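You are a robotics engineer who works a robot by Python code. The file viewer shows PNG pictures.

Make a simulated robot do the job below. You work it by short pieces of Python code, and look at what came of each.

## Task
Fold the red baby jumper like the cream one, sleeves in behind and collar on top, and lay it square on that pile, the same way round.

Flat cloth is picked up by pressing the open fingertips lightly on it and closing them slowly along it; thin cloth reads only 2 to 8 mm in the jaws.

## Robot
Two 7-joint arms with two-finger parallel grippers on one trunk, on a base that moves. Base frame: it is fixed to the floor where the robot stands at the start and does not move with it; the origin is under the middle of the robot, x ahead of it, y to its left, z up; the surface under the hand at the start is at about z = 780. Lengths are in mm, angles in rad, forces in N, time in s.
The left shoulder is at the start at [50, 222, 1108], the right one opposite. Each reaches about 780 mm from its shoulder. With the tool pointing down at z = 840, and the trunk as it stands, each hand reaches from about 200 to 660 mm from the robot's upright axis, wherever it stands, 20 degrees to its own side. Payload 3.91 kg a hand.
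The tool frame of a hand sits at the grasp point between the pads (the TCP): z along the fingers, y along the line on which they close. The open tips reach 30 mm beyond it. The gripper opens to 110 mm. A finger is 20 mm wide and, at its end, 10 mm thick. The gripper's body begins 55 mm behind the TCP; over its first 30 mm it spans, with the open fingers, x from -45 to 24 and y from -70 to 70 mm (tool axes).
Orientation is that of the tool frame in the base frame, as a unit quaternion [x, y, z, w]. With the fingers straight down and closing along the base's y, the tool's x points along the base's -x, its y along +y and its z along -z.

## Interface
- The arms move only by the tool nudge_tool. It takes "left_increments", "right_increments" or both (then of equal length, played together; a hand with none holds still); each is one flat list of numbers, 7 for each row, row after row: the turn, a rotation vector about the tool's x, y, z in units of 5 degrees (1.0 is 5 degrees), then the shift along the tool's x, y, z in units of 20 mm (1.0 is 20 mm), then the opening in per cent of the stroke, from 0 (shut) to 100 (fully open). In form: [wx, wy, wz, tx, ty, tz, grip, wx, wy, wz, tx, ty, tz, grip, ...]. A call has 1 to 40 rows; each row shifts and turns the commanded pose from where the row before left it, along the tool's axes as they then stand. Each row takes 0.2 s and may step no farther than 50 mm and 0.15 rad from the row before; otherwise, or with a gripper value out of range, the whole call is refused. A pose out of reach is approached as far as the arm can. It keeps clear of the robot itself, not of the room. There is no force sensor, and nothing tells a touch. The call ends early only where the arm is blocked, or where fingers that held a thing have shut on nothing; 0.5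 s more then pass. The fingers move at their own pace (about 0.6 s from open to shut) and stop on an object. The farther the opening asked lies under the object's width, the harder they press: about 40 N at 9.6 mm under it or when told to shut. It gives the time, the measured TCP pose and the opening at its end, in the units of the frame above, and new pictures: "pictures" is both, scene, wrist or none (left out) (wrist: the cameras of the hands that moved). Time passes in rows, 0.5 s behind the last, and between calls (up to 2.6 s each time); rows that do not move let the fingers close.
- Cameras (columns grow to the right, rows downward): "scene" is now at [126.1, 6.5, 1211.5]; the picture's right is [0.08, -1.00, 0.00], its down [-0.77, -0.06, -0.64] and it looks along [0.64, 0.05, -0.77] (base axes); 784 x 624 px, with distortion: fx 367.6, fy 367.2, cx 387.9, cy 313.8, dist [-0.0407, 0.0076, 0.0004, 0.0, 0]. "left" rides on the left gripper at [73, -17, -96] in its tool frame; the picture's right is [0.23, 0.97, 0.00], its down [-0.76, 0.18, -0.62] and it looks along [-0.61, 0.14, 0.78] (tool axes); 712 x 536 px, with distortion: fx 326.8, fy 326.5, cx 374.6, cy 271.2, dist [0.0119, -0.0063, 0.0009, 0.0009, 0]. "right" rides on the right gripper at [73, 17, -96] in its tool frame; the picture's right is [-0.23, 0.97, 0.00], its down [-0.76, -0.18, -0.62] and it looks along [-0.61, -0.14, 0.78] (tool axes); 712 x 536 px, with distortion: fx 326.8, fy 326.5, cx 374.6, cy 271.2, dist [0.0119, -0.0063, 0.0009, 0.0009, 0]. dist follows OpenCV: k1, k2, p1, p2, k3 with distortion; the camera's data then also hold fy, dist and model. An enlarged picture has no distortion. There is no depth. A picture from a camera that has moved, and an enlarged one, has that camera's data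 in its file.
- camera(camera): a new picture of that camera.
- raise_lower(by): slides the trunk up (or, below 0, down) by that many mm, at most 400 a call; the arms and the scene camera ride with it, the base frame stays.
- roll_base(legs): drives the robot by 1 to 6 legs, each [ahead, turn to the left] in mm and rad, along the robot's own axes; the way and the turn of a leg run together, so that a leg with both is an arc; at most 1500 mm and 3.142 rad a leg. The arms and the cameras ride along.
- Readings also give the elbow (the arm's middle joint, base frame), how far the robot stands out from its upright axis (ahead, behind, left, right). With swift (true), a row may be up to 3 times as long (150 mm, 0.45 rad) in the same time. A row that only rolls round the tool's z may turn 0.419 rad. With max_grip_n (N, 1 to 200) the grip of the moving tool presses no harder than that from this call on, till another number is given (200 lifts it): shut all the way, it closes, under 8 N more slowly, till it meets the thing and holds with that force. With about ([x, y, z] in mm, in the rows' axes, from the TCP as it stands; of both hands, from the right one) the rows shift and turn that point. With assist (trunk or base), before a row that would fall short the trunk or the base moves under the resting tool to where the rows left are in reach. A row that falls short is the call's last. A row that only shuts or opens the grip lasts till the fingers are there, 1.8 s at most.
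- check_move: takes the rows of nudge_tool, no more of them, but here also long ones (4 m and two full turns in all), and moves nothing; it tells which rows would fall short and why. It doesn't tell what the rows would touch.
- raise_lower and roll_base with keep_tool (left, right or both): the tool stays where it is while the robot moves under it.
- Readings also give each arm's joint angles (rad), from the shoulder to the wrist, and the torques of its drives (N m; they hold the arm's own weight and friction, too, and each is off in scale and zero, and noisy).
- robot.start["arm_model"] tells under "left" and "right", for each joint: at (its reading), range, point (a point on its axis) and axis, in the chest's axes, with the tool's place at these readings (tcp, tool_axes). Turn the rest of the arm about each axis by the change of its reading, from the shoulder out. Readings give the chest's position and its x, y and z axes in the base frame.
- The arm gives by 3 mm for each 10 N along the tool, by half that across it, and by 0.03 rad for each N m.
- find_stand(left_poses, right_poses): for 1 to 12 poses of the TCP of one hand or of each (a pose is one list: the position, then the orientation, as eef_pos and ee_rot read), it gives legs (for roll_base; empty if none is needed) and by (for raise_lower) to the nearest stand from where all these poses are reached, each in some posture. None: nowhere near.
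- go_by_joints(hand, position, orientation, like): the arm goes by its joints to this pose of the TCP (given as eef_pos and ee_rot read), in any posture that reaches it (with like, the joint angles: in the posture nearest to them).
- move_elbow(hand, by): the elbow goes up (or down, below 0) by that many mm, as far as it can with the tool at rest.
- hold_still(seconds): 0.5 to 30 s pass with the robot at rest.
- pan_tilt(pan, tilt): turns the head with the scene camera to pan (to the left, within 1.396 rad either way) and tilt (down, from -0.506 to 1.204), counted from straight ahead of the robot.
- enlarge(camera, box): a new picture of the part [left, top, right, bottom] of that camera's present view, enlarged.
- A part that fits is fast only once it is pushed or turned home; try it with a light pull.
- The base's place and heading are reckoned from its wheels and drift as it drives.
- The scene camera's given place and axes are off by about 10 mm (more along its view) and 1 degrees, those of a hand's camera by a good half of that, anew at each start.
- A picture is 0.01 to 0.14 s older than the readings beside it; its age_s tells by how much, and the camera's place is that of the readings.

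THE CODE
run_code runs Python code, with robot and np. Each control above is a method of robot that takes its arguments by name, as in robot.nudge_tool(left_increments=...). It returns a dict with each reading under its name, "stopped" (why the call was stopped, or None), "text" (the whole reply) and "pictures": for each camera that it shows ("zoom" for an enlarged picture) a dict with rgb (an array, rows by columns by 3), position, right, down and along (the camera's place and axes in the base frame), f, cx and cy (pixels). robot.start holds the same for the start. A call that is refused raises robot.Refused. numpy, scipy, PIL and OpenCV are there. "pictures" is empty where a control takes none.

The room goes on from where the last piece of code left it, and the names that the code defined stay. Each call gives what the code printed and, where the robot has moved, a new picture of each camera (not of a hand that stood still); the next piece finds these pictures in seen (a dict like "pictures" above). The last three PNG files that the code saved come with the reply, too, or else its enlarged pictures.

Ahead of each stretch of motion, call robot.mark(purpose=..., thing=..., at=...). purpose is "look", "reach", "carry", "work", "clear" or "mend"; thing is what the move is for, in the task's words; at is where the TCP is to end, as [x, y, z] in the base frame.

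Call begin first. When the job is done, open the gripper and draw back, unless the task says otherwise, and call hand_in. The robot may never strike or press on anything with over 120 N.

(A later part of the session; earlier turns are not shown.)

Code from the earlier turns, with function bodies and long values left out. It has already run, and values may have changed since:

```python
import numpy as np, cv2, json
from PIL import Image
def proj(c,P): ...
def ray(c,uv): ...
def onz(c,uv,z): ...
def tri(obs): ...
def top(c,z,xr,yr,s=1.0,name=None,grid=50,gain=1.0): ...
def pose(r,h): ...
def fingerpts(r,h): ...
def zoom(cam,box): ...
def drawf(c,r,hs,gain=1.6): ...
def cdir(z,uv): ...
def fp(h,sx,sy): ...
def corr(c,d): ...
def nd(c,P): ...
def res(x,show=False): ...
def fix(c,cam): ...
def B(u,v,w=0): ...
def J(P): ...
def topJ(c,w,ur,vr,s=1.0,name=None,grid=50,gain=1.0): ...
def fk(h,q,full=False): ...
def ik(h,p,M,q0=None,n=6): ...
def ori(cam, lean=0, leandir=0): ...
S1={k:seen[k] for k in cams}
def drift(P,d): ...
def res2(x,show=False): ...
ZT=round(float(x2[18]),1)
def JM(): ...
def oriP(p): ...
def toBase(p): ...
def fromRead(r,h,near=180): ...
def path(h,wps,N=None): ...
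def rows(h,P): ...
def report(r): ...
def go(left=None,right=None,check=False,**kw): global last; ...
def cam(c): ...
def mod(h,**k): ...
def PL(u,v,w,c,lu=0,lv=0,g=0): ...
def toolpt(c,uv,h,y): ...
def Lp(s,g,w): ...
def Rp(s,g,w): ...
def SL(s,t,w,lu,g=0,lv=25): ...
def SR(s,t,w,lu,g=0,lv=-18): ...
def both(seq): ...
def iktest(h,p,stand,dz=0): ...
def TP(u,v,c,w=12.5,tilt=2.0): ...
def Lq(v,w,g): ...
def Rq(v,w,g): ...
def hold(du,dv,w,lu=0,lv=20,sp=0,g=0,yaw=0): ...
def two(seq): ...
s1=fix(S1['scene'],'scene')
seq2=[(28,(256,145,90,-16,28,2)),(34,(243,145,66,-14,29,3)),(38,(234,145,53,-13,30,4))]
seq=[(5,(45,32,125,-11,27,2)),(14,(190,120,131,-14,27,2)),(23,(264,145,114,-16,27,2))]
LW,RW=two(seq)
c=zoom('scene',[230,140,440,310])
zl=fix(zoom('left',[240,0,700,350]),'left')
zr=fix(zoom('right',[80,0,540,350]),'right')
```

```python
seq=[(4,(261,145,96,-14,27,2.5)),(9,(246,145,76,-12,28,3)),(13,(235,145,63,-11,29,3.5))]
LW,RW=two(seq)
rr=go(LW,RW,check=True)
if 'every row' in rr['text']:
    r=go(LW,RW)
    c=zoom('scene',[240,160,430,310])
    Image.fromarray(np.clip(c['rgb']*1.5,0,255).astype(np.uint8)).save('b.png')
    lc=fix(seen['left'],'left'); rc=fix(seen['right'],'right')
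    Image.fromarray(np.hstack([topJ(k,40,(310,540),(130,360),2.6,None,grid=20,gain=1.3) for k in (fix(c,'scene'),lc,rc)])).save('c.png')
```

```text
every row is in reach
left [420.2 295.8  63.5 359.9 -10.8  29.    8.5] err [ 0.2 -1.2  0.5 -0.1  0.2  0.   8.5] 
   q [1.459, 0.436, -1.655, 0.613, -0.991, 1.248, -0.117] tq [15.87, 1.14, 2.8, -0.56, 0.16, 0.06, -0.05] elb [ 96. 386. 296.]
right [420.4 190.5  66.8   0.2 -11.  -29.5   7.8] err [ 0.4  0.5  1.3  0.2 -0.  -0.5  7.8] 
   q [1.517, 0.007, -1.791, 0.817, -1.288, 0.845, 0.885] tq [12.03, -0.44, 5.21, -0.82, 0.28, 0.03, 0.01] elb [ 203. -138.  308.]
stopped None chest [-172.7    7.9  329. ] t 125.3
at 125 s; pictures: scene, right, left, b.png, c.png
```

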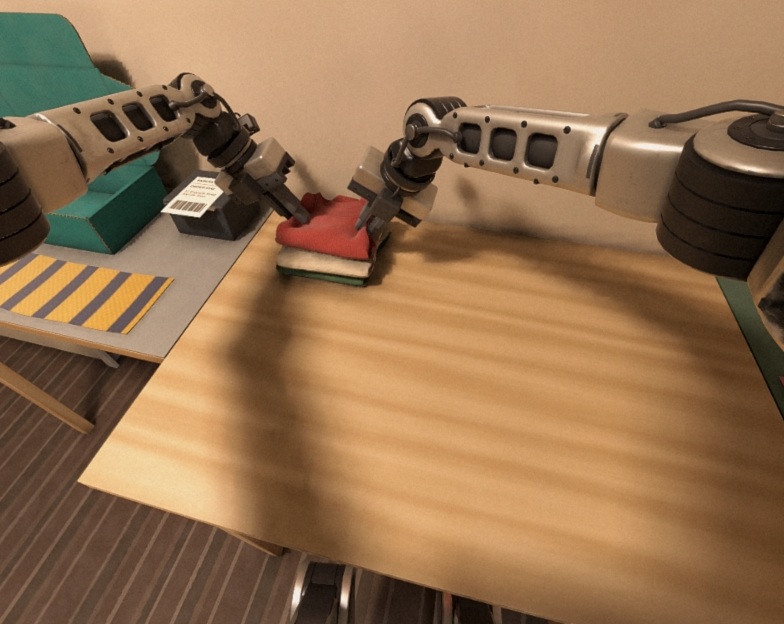

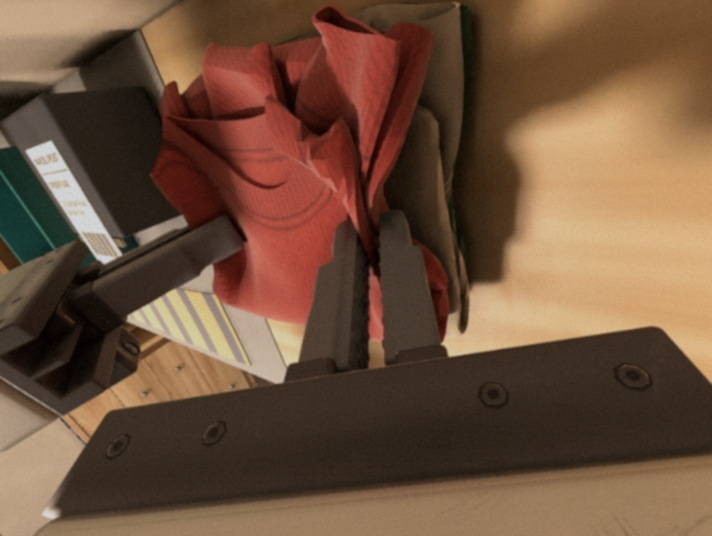

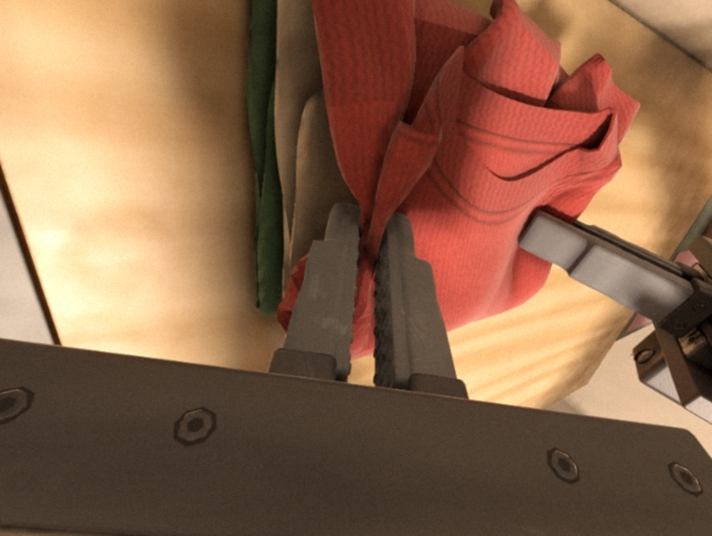

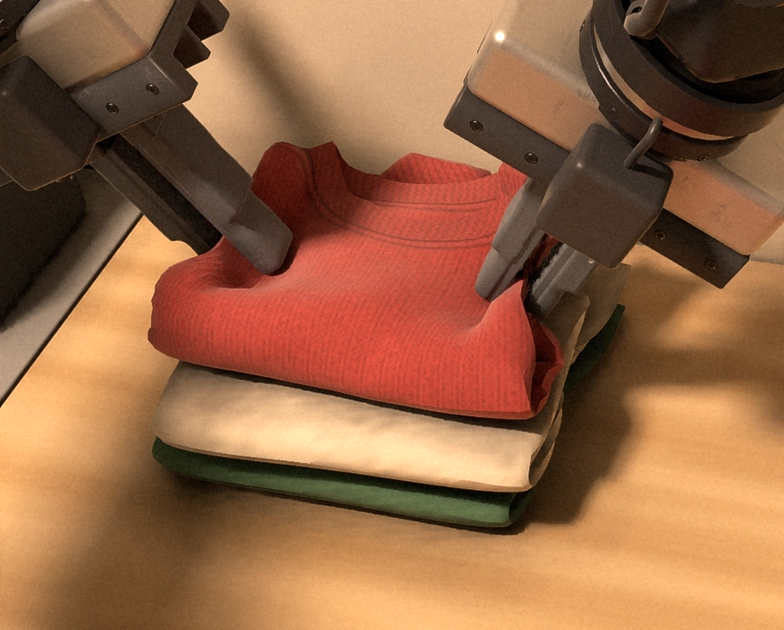

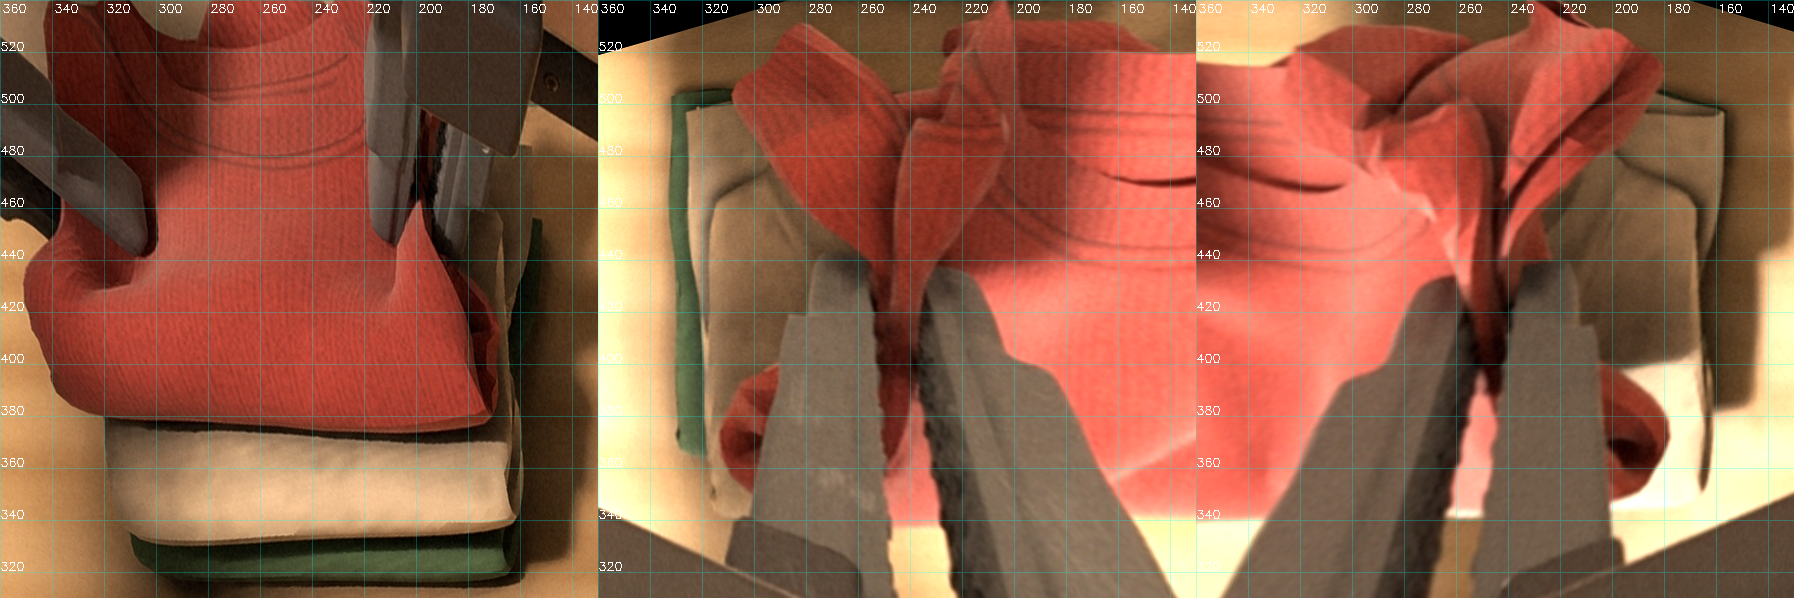

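```python
seq=[(5,(215,144,68,-6,29,3.5)),(11,(231,144,57,-9,30,4))]
LW,RW=two(seq)
rr=go(LW,RW,check=True)
if 'every row' in rr['text']:
    r=go(LW,RW)
    c=zoom('scene',[240,160,430,310])
    Image.fromarray(np.clip(c['rgb']*1.5,0,255).astype(np.uint8)).save('b.png')
    lc=fix(seen['left'],'left'); rc=fix(seen['right'],'right')
    Image.fromarray(np.hstack([topJ(k,40,(310,540),(130,360),2.6,None,grid=20,gain=1.3) for k in (fix(c,'scene'),lc,rc)])).save('c.png')
```

```text
every row is in reach
left [415.  295.5  58.  359.7  -8.5  30.2   8.5] err [-1.  -1.   1.  -0.3  0.5  0.2  8.5] 
   q [1.442, 0.398, -1.641, 0.525, -0.974, 1.309, -0.159] tq [15.24, 0.51, 2.26, -0.98, 0.04, -0.36, -0.06] elb [102. 376. 291.]
right [415.1 189.2  62.    0.3  -8.6 -30.3   7.8] err [-0.9  0.7  2.5  0.3  0.4 -0.3  7.8] 
   q [1.492, 0.009, -1.761, 0.791, -1.253, 0.874, 0.834] tq [12.05, 0.56, 3.9, -1.33, -0.61, -0.36, 0.07] elb [ 203. -139.  302.]
stopped None chest [-173.3    7.8  329. ] t 128.6
at 129 s; pictures: scene, right, left, b.png, c.png
```

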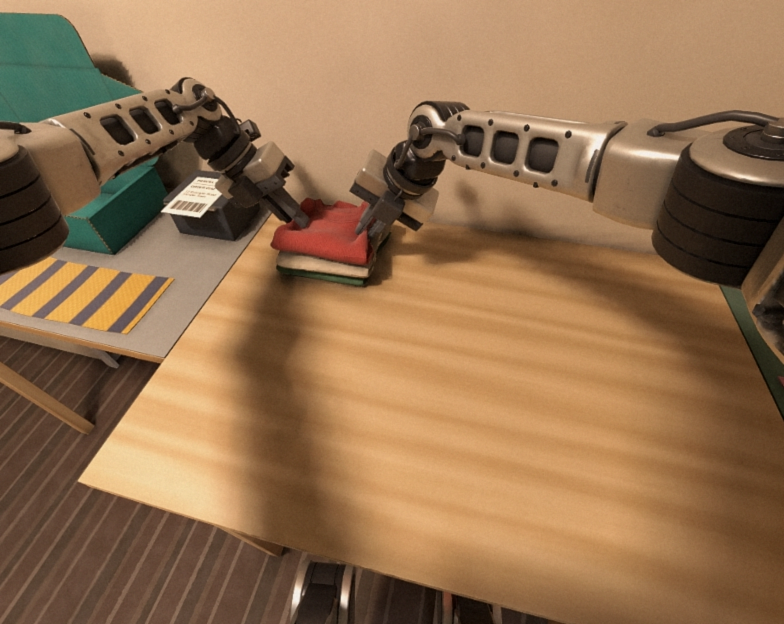

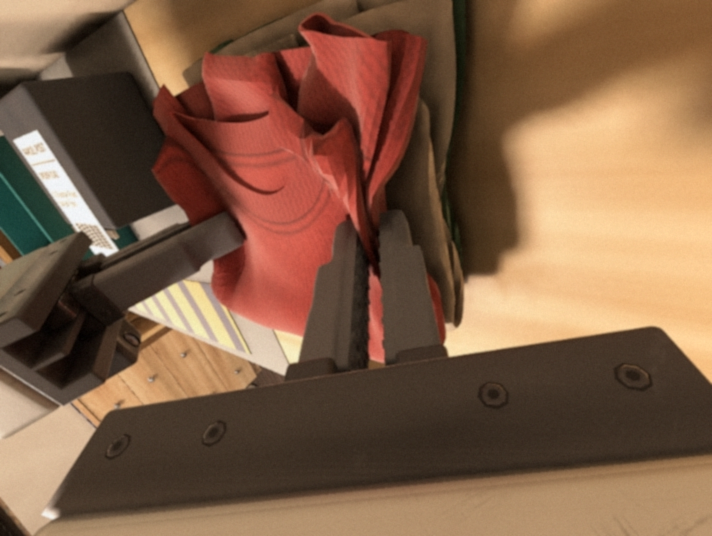

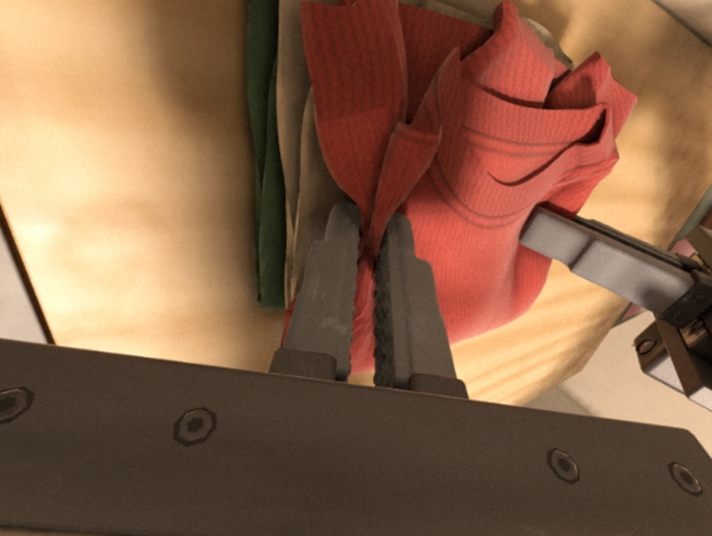

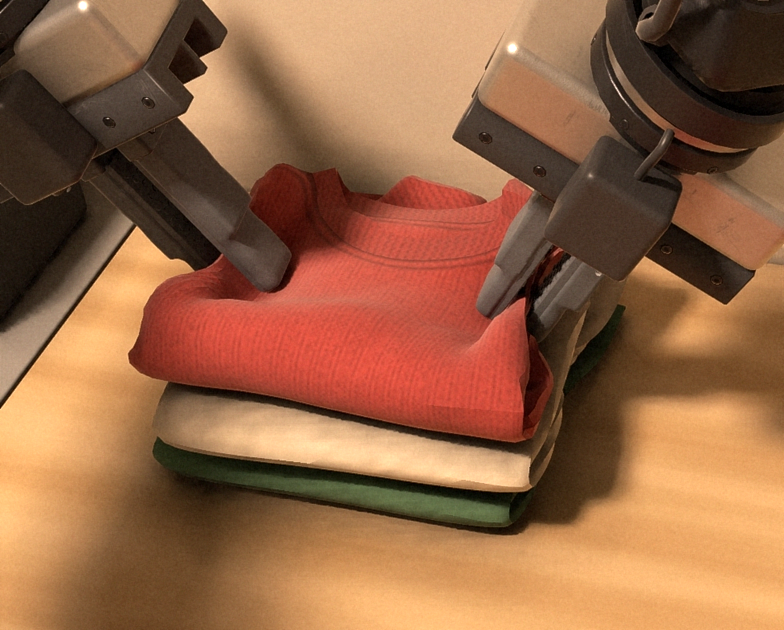

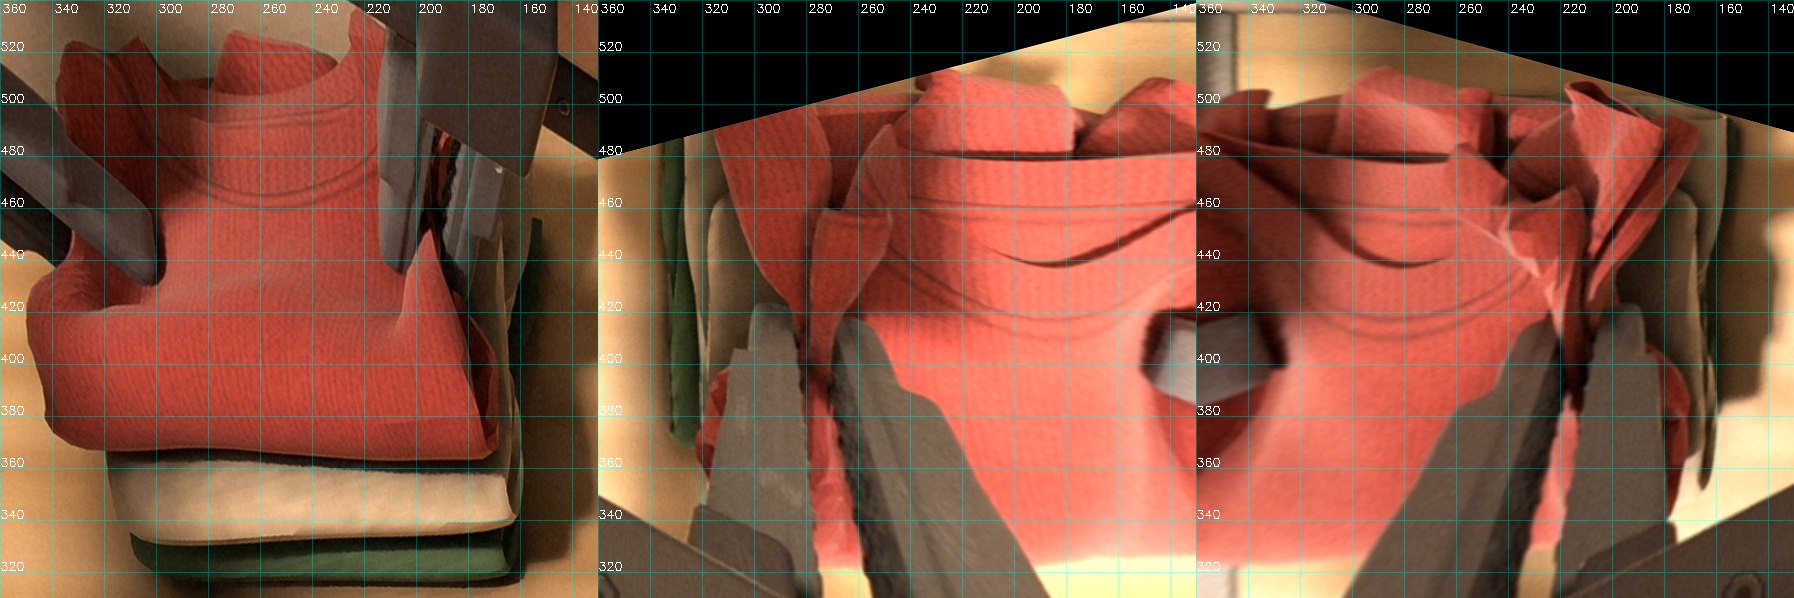

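```python
robot.mark(purpose='clear',thing='folded red jumper',at=B(405,335,100).round().tolist())
seq=[(1,(230,143.5,61,-9,30,6,0)),(2,(230,143.5,63.5,-9,30,10,15)),(5,(230,143.5,71,-9,30,22,44)),(7,(230,143.5,74,-9,30,27,58))]
LW,RW=two(seq)
rr=go(LW,RW,check=True)
if 'every row' in rr['text']:
    r=go(LW,RW)
    c=zoom('scene',[240,160,430,310])
    Image.fromarray(np.clip(c['rgb']*1.5,0,255).astype(np.uint8)).save('b.png')
```

```text
every row is in reach
left [415.1 318.1  73.6 360.2  -8.9  30.1  58.1] err [ 0.1 -0.9 -0.4  0.2  0.1  0.1  0.1] 
   q [1.466, 0.412, -1.634, 0.475, -0.972, 1.36, -0.194] tq [17.5, 0.86, 2.77, -0.3, 0.47, -0.01, -0.02] elb [100. 380. 298.]
right [415.1 165.6  76.7  -0.2  -9.1 -30.2  58.1] err [ 0.1  0.6  0.2 -0.2 -0.1 -0.2  0.1] 
   q [1.539, 0.113, -1.773, 0.941, -1.271, 0.866, 0.895] tq [13.71, 0.29, 6.6, -0.7, 0.1, -0.52, 0.06] elb [ 209. -170.  315.]
stopped None chest [-172.5    7.9  328.9] t 130.5
at 131 s; pictures: scene, right, left, b.png
```

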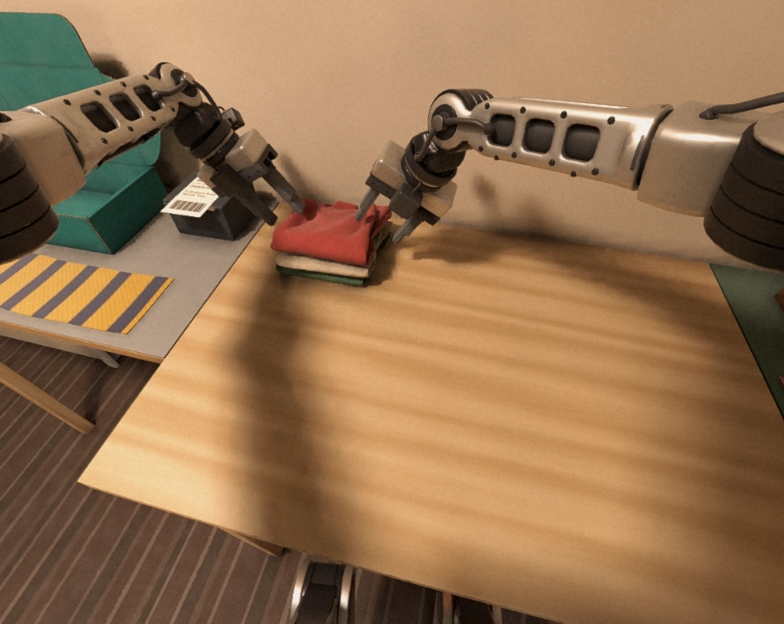

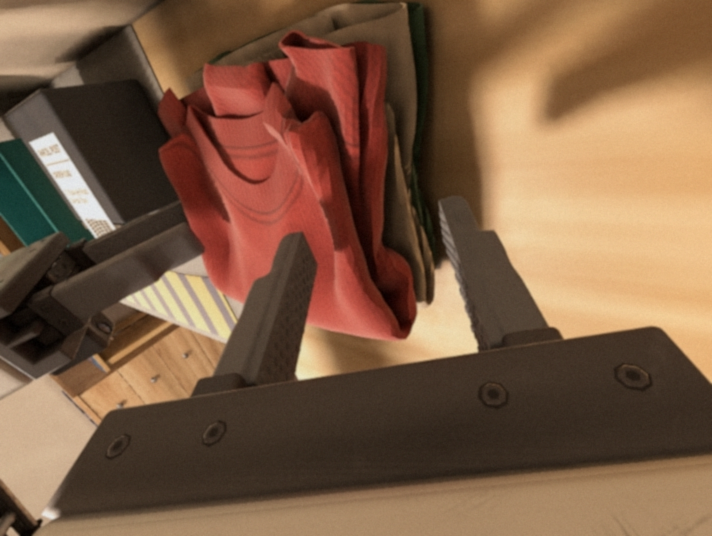

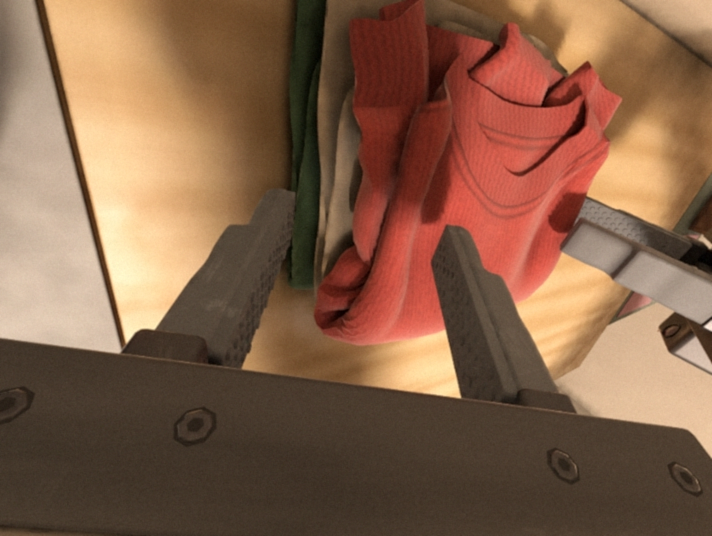

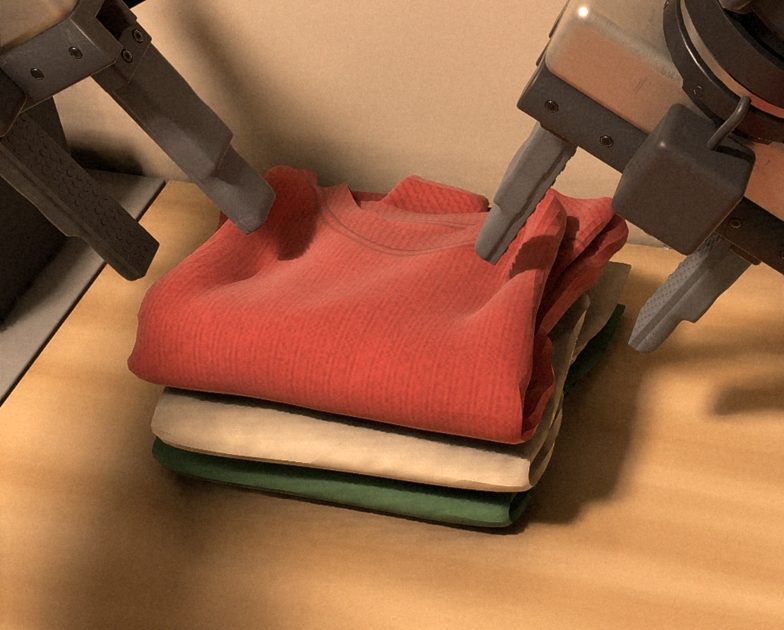

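```python
zs=fix(c,'scene'); zl=fix(zoom('left',[290,0,650,360]),'left'); zr=fix(zoom('right',[130,10,470,350]),'right')
Image.fromarray(np.clip(np.hstack([zl['rgb'],zr['rgb']])*1.3,0,255).astype(np.uint8)).save('a.png')
ims=[np.hstack([topJ(k,w,(320,530),(140,350),2.8,None,grid=20,gain=1.4) for k in (zs,zl,zr)]) for w in (55,72)]
Image.fromarray(np.vstack(ims)).save('c.png')
print([J(k['position']).round() for k in (zs,zl,zr)])
```

```text
[array([-46.,  39., 433.]), array([465., 388., 174.]), array([473.,  86., 182.])]
at 131 s; pictures: a.png, c.png
```

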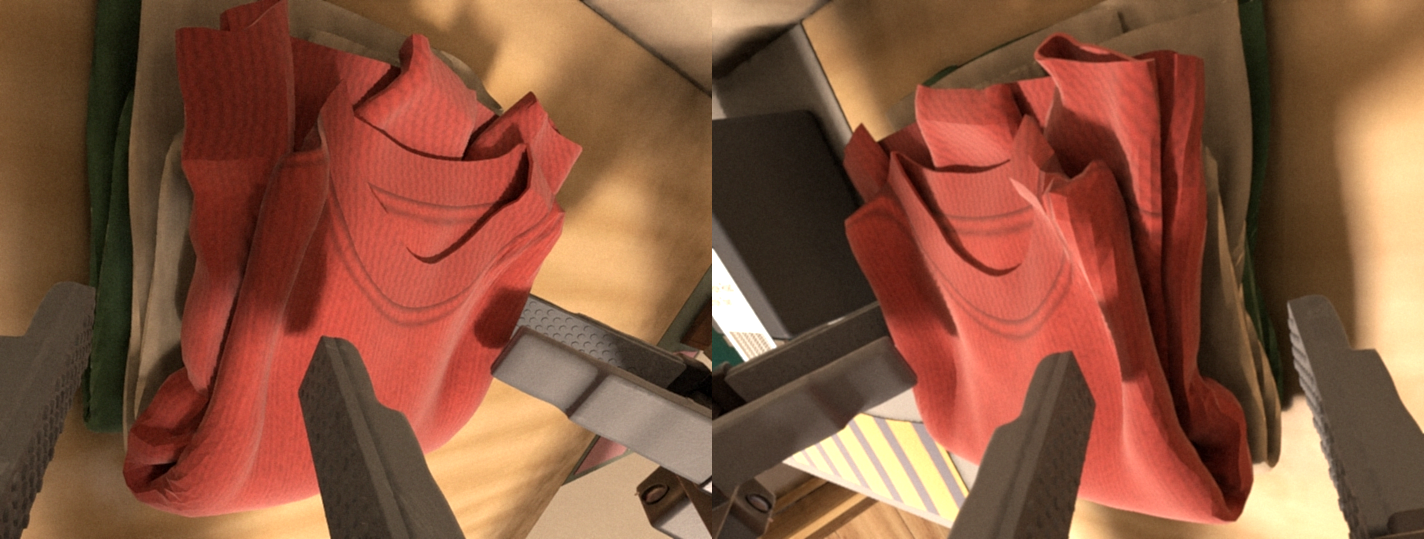

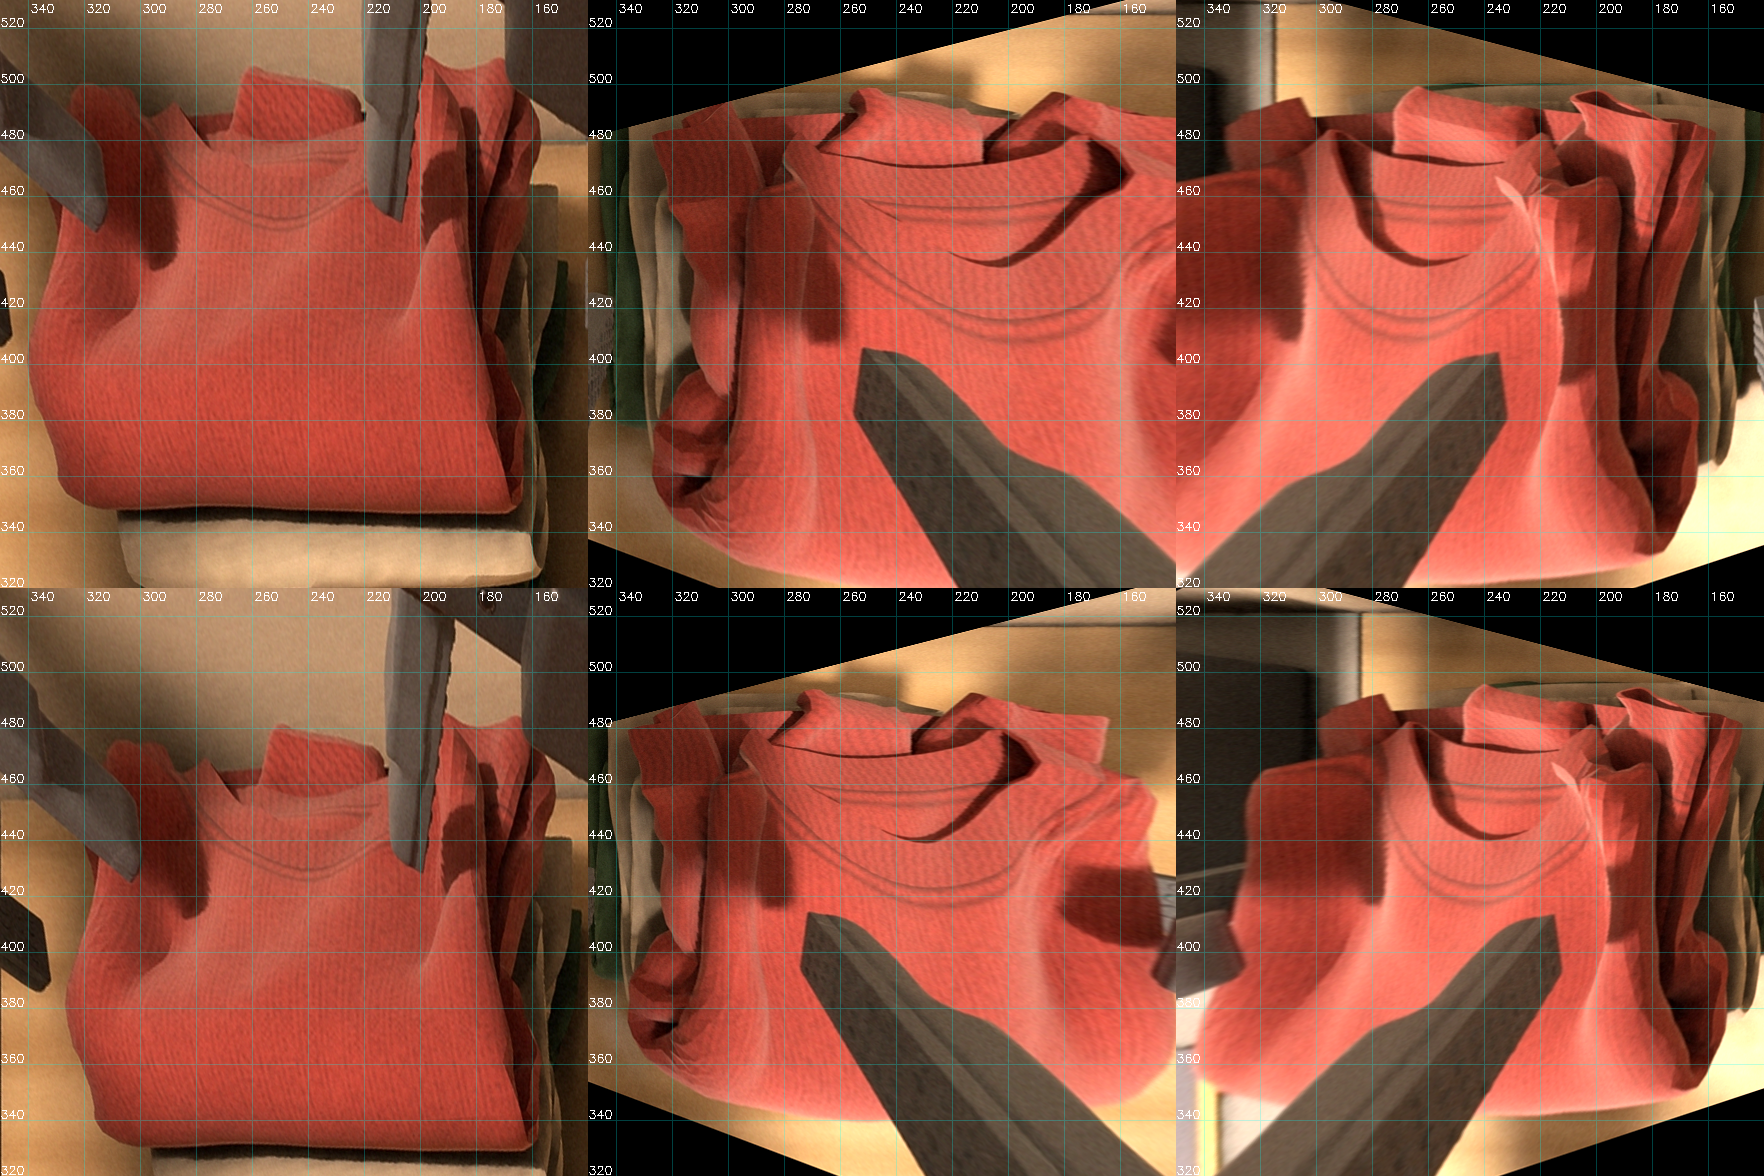

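```python
robot.mark(purpose='work',thing='side edges of the folded red jumper',at=B(417,315,90).round().tolist())
LW=[(3,PL(420,308,98,360,-9,24,44)),(7,PL(424,290,94,360,-9,19,14)),(11,PL(424,297,70,360,-9,17,14)),(15,PL(424,307,60,360,-9,16,14))]
RW=[(3,PL(420,178,101,0,-9,-24,44)),(7,PL(424,203,97,0,-9,-19,14)),(11,PL(424,194,73,0,-9,-17,14)),(15,PL(424,182,63,0,-9,-16,14))]
rr=go(LW,RW,check=True)
if 'every row' in rr['text']:
    r=go(LW,RW)
    c=zoom('scene',[240,160,430,310])
    Image.fromarray(np.clip(c['rgb']*1.5,0,255).astype(np.uint8)).save('b.png')
```

```text
every row is in reach
left [424.2 306.6  60.6 359.9  -8.7  16.1  14.1] err [ 0.2 -0.4  0.6 -0.1  0.3  0.1  0.1] 
   q [1.522, 0.379, -1.759, 0.628, -1.147, 1.246, 0.012] tq [16.05, 0.18, 2.8, -1.33, 0.08, -0.08, -0.06] elb [105. 372. 311.]
right [423.6 183.2  64.7   0.3  -8.8 -16.4  14.1] err [-0.4  1.2  1.7  0.3  0.2 -0.4  0.1] 
   q [1.52, -0.23, -1.819, 0.426, -1.278, 1.119, 0.777] tq [12.55, 0.66, 2.3, -1.3, -0.27, -0.02, 0.08] elb [179. -72. 310.]
stopped None chest [-172.9    8.   329. ] t 133.8
at 134 s; pictures: scene, right, left, b.png
```

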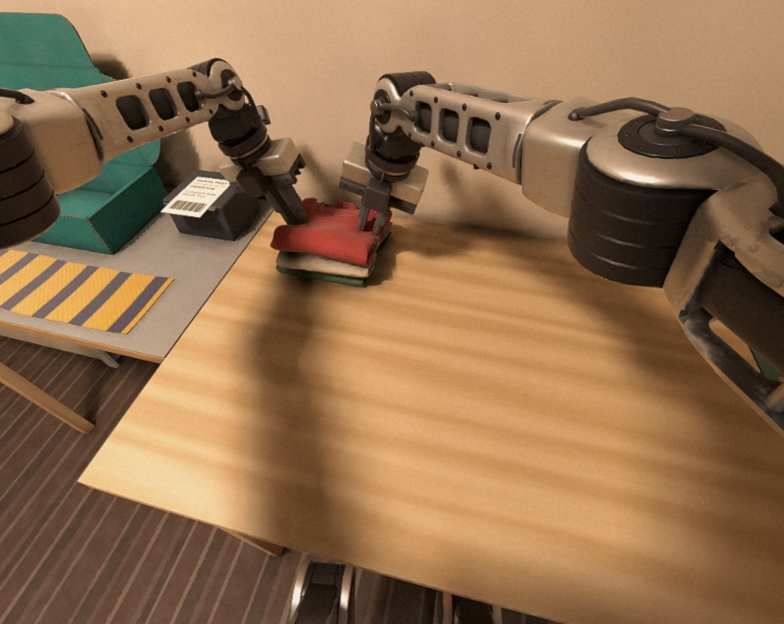

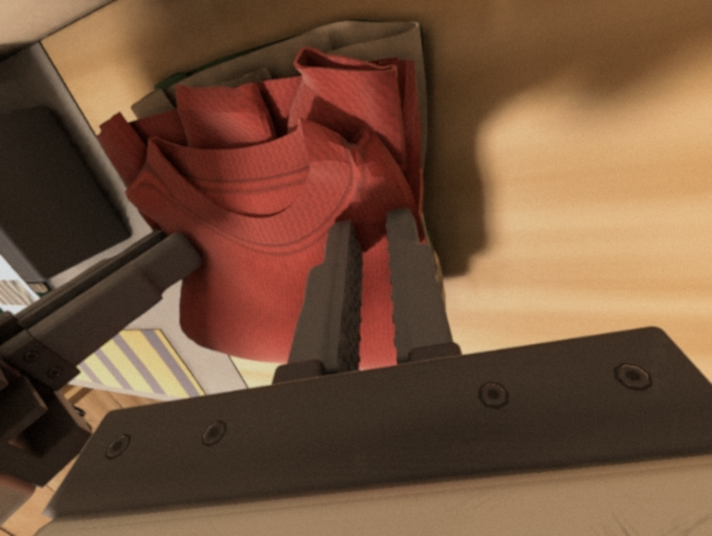

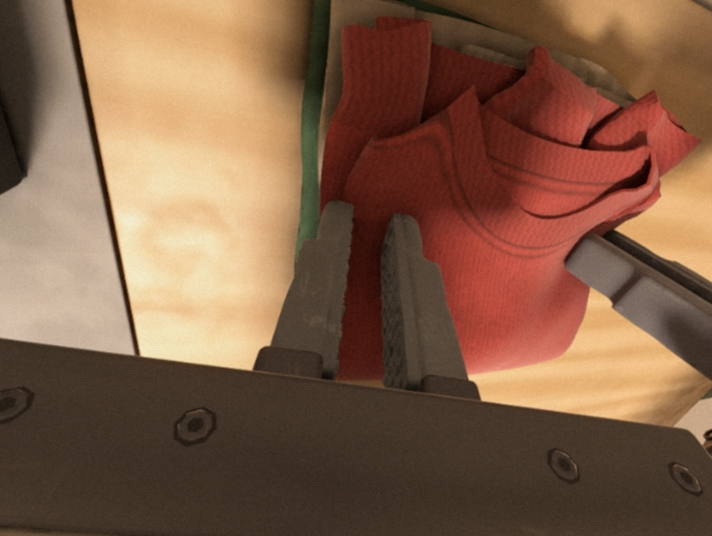

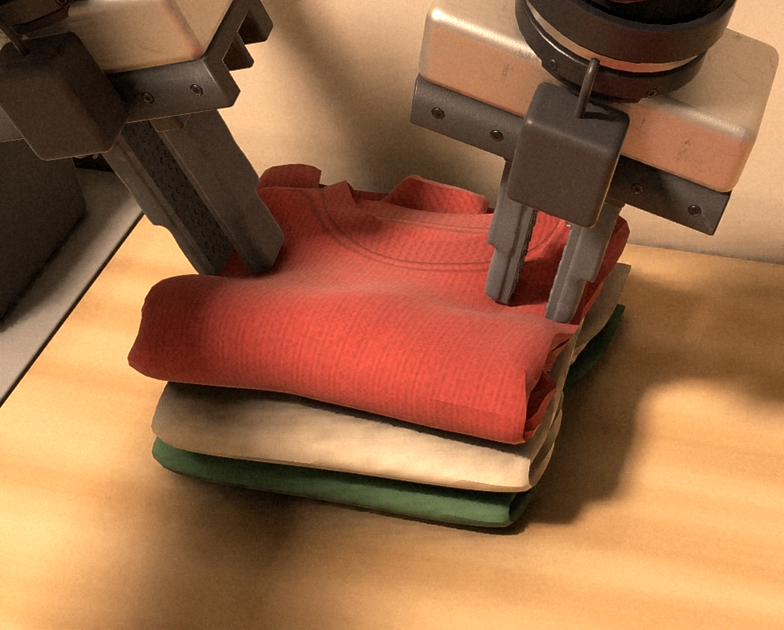

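```python
robot.mark(purpose='work',thing='folded end of the red jumper',at=B(366,312,95).round().tolist())
LW=[(4,PL(420,307,90,360,-9,16,14)),(8,PL(383,301,97,360,-9,16,14)),(14,PL(371,304,64,360,-9,16,14))]
RW=[(4,PL(420,182,93,0,-9,-16,14)),(8,PL(383,191,97,0,-9,-16,14)),(14,PL(371,187,66,0,-9,-16,14))]
rr=go(LW,RW,check=True)
if 'every row' in rr['text']:
    r=go(LW,RW)
    c1=zoom('scene',[240,160,430,310]); Image.fromarray(np.clip(c1['rgb']*1.5,0,255).astype(np.uint8)).save('a.png')
    robot.mark(purpose='clear',thing='folded red jumper',at=B(372,345,150).round().tolist())
    LW=[(4,PL(371,306,98,360,-9,17,20)),(9,PL(375,335,125,360,-9,20,50))]
    RW=[(4,PL(371,185,100,0,-9,-17,20)),(9,PL(375,140,125,0,-9,-20,50))]
    r=go(LW,RW)
    c=zoom('scene',[240,160,430,310])
    Image.fromarray(np.clip(c['rgb']*1.5,0,255).astype(np.uint8)).save('b.png')
```

```text
every row is in reach
left [371.3 303.2  64.6 359.9  -8.8  16.1  14.1] err [ 0.3 -0.8  0.6 -0.1  0.2  0.1  0.1] 
   q [1.604, 0.627, -1.847, 1.122, -1.19, 1.127, 0.234] tq [13.99, -0.19, 3.96, -1.25, 0.11, -0.14, -0.05] elb [ 65. 433. 333.]
right [370.9 187.9  67.4   0.3  -8.8 -16.4  14.1] err [-0.1  0.9  1.4  0.3  0.2 -0.4  0.1] 
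   q [1.628, -0.066, -1.916, 0.934, -1.325, 1.004, 1.121] tq [11.54, 0.64, 5.0, -1.72, -0.21, -0.13, 0.08] elb [ 198. -118.  340.]
stopped None chest [-172.9    7.8  330. ] t 137.1
left [375.4 334.4 124.4 359.9  -9.1  19.9  49.6] err [ 0.4 -0.6 -0.6 -0.1 -0.1 -0.1 -0.4] 
   q [1.667, 0.67, -1.773, 1.03, -1.11, 1.276, 0.12] tq [15.93, -0.14, 4.55, -0.86, 0.22, -0.22, 0.02] elb [ 55. 442. 349.]
right [375.  140.8 125.1  -0.1  -8.9 -19.9  50. ] err [ 0.   0.8  0.1 -0.1  0.1  0.1  0. ] 
   q [1.745, 0.162, -1.866, 1.196, -1.307, 1.009, 1.145] tq [13.24, 1.04, 7.25, -1.62, 0.03, -0.29, 0.04] elb [ 206. -185.  375.]
stopped None chest [-172.5    7.9  329.9] t 139.2
at 139 s; pictures: scene, right, left, a.png, b.png
```

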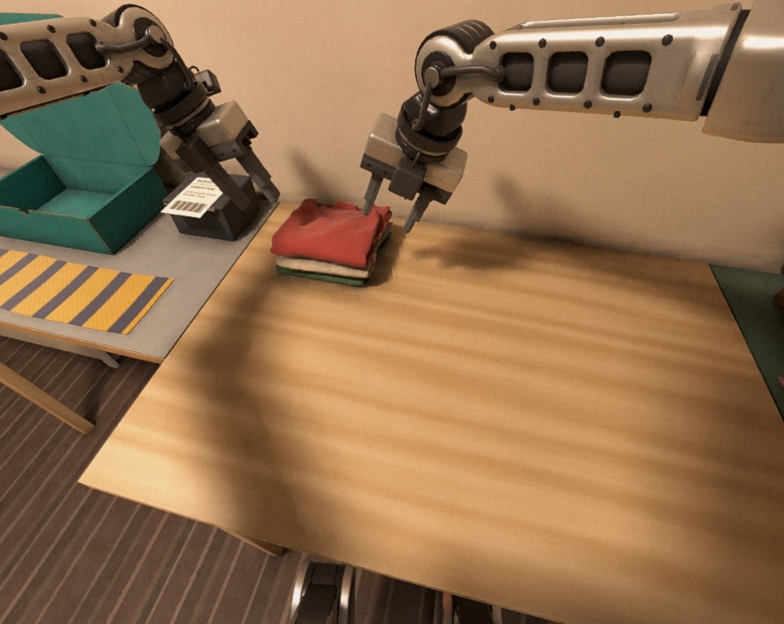

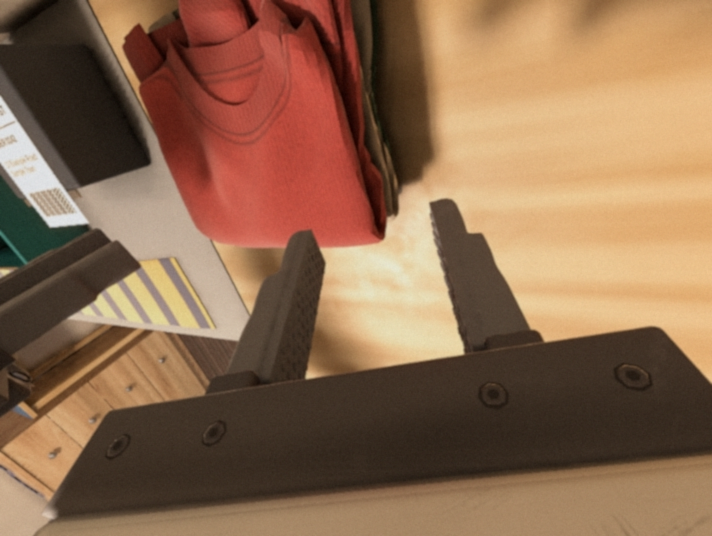

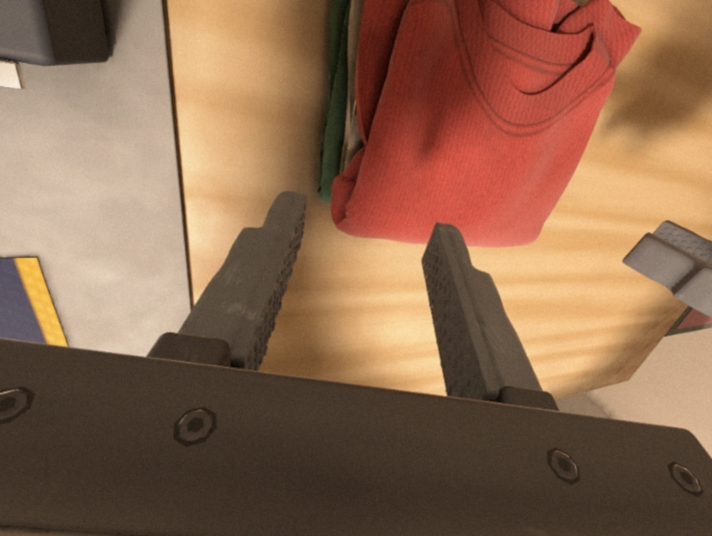

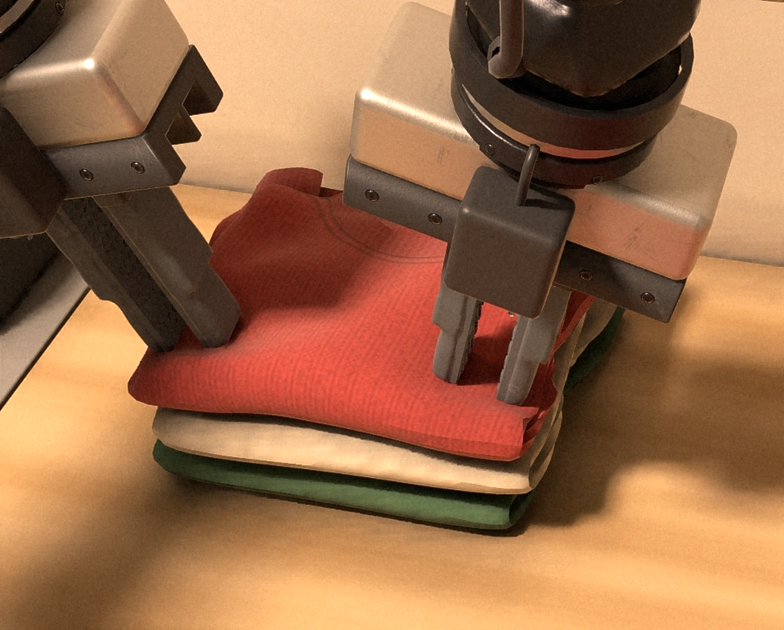

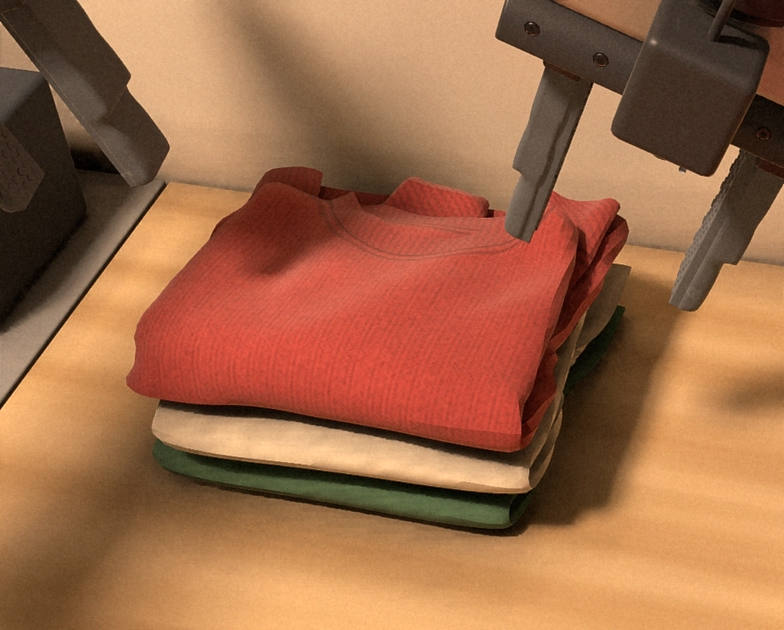

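```python
zs=fix(c,'scene'); zl=fix(zoom('left',[300,0,660,270]),'left'); zr=fix(zoom('right',[100,0,440,260]),'right')
ims=[np.hstack([topJ(k,w,(320,530),(140,350),2.8,None,grid=20,gain=1.3) for k in (zs,zl,zr)]) for w in (55,72)]
Image.fromarray(np.vstack(ims)).save('c.png')
```

```text
at 139 s; pictures: c.png
```

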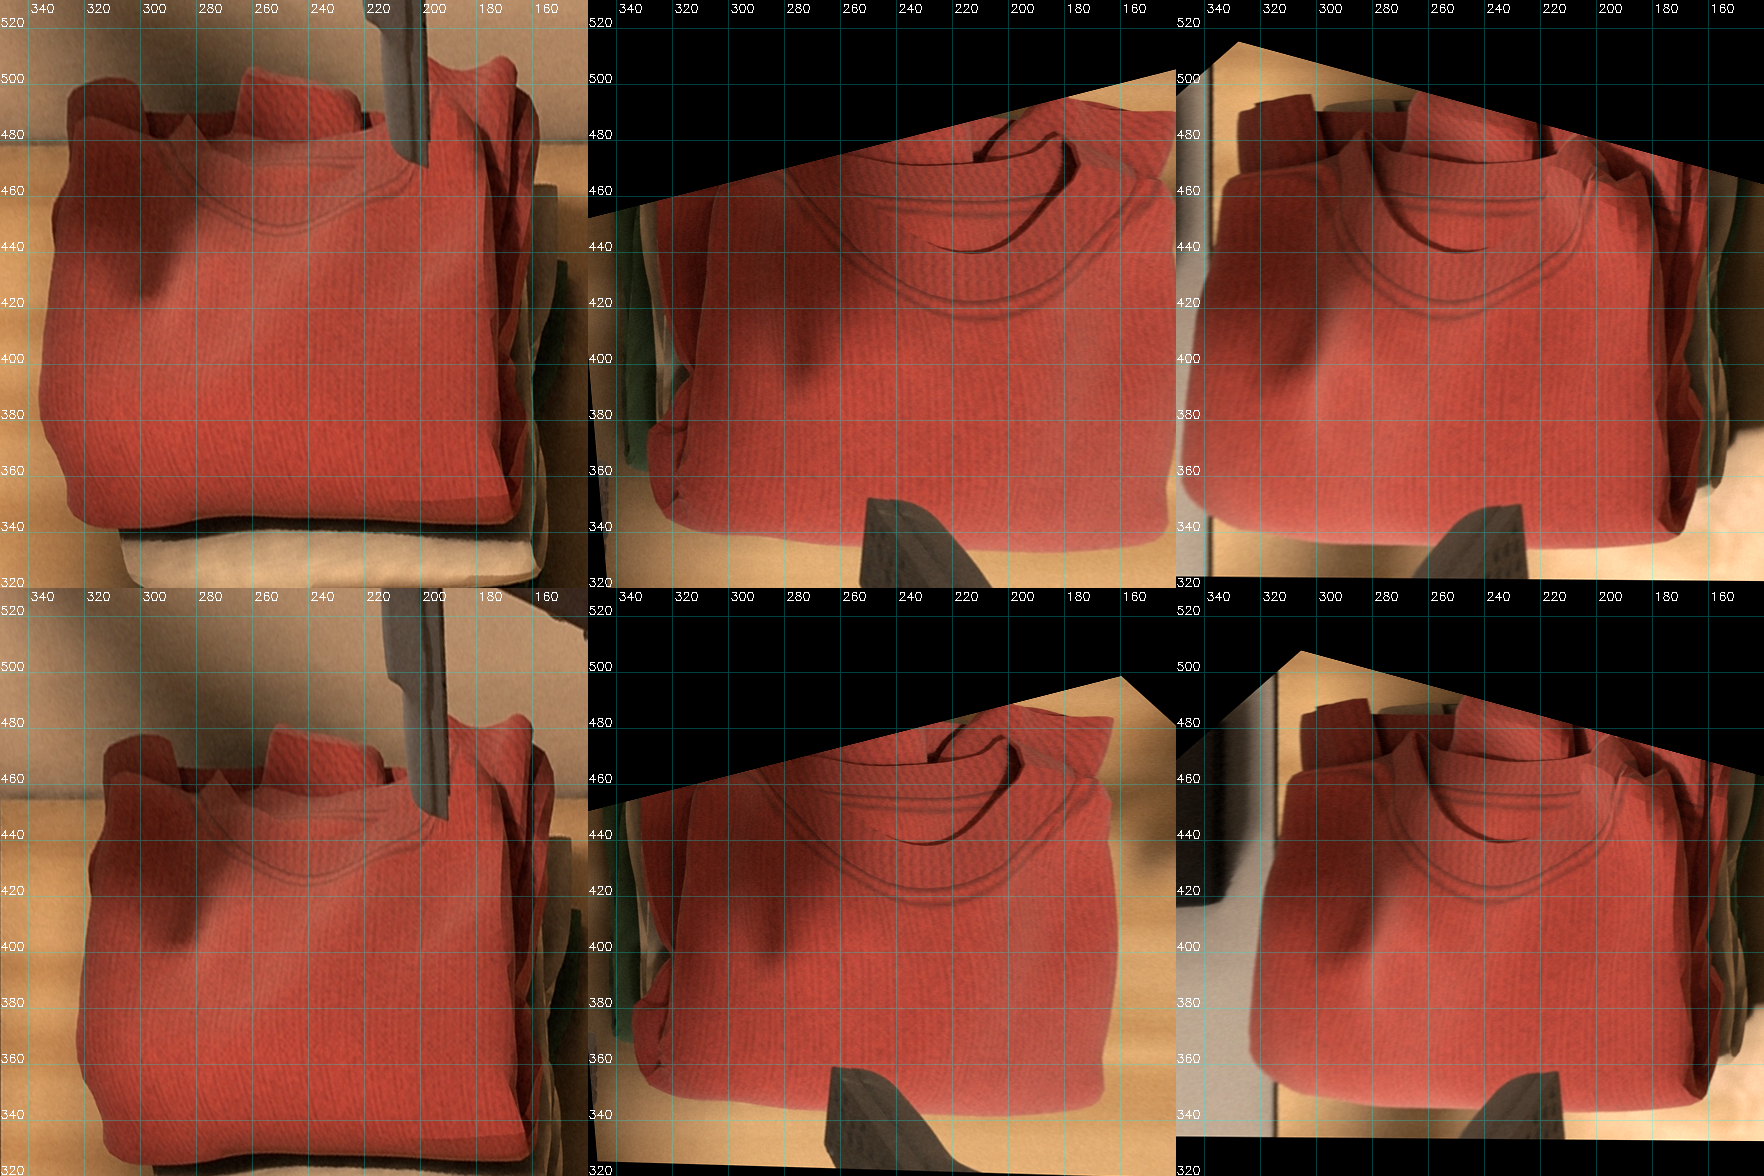

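```python
LW=[(14,PL(190,330,215,360,-3,12,110))]
RW=[(14,PL(200,-70,215,0,-3,-12,110))]
rr=go(LW,RW,check=True)
if 'every row' in rr['text']:
    robot.mark(purpose='clear',thing='folded red jumper',at=B(188,336,244).round().tolist())
    r=go(LW,RW)
    c=zoom('scene',[250,175,420,305])
    Image.fromarray(np.clip(c['rgb']*1.5,0,255).astype(np.uint8)).save('b.png')
```

```text
every row is in reach
left [190.6 330.1 215.2 360.1  -3.   12.3 109.5] err [ 0.6  0.1  0.2  0.1  0.   0.3 -0.5] 
   q [2.054, 1.129, -1.827, 1.869, -1.171, 1.525, 0.574] tq [9.51, -3.51, 4.94, -1.91, 0.15, -0.16, -0.07] elb [-72. 513. 392.]
right [199.9 -69.4 215.4   0.1  -3.  -12.3 109.9] err [-0.1  0.6  0.4  0.1  0.  -0.3 -0.1] 
   q [2.168, 0.902, -1.866, 2.18, -1.18, 1.3, 1.374] tq [7.64, -1.19, 6.67, -2.11, -0.08, -0.19, 0.1] elb [ 115. -395.  437.]
stopped None chest [-172.6    7.9  329.5] t 142.4
at 142 s; pictures: scene, right, left, b.png
```

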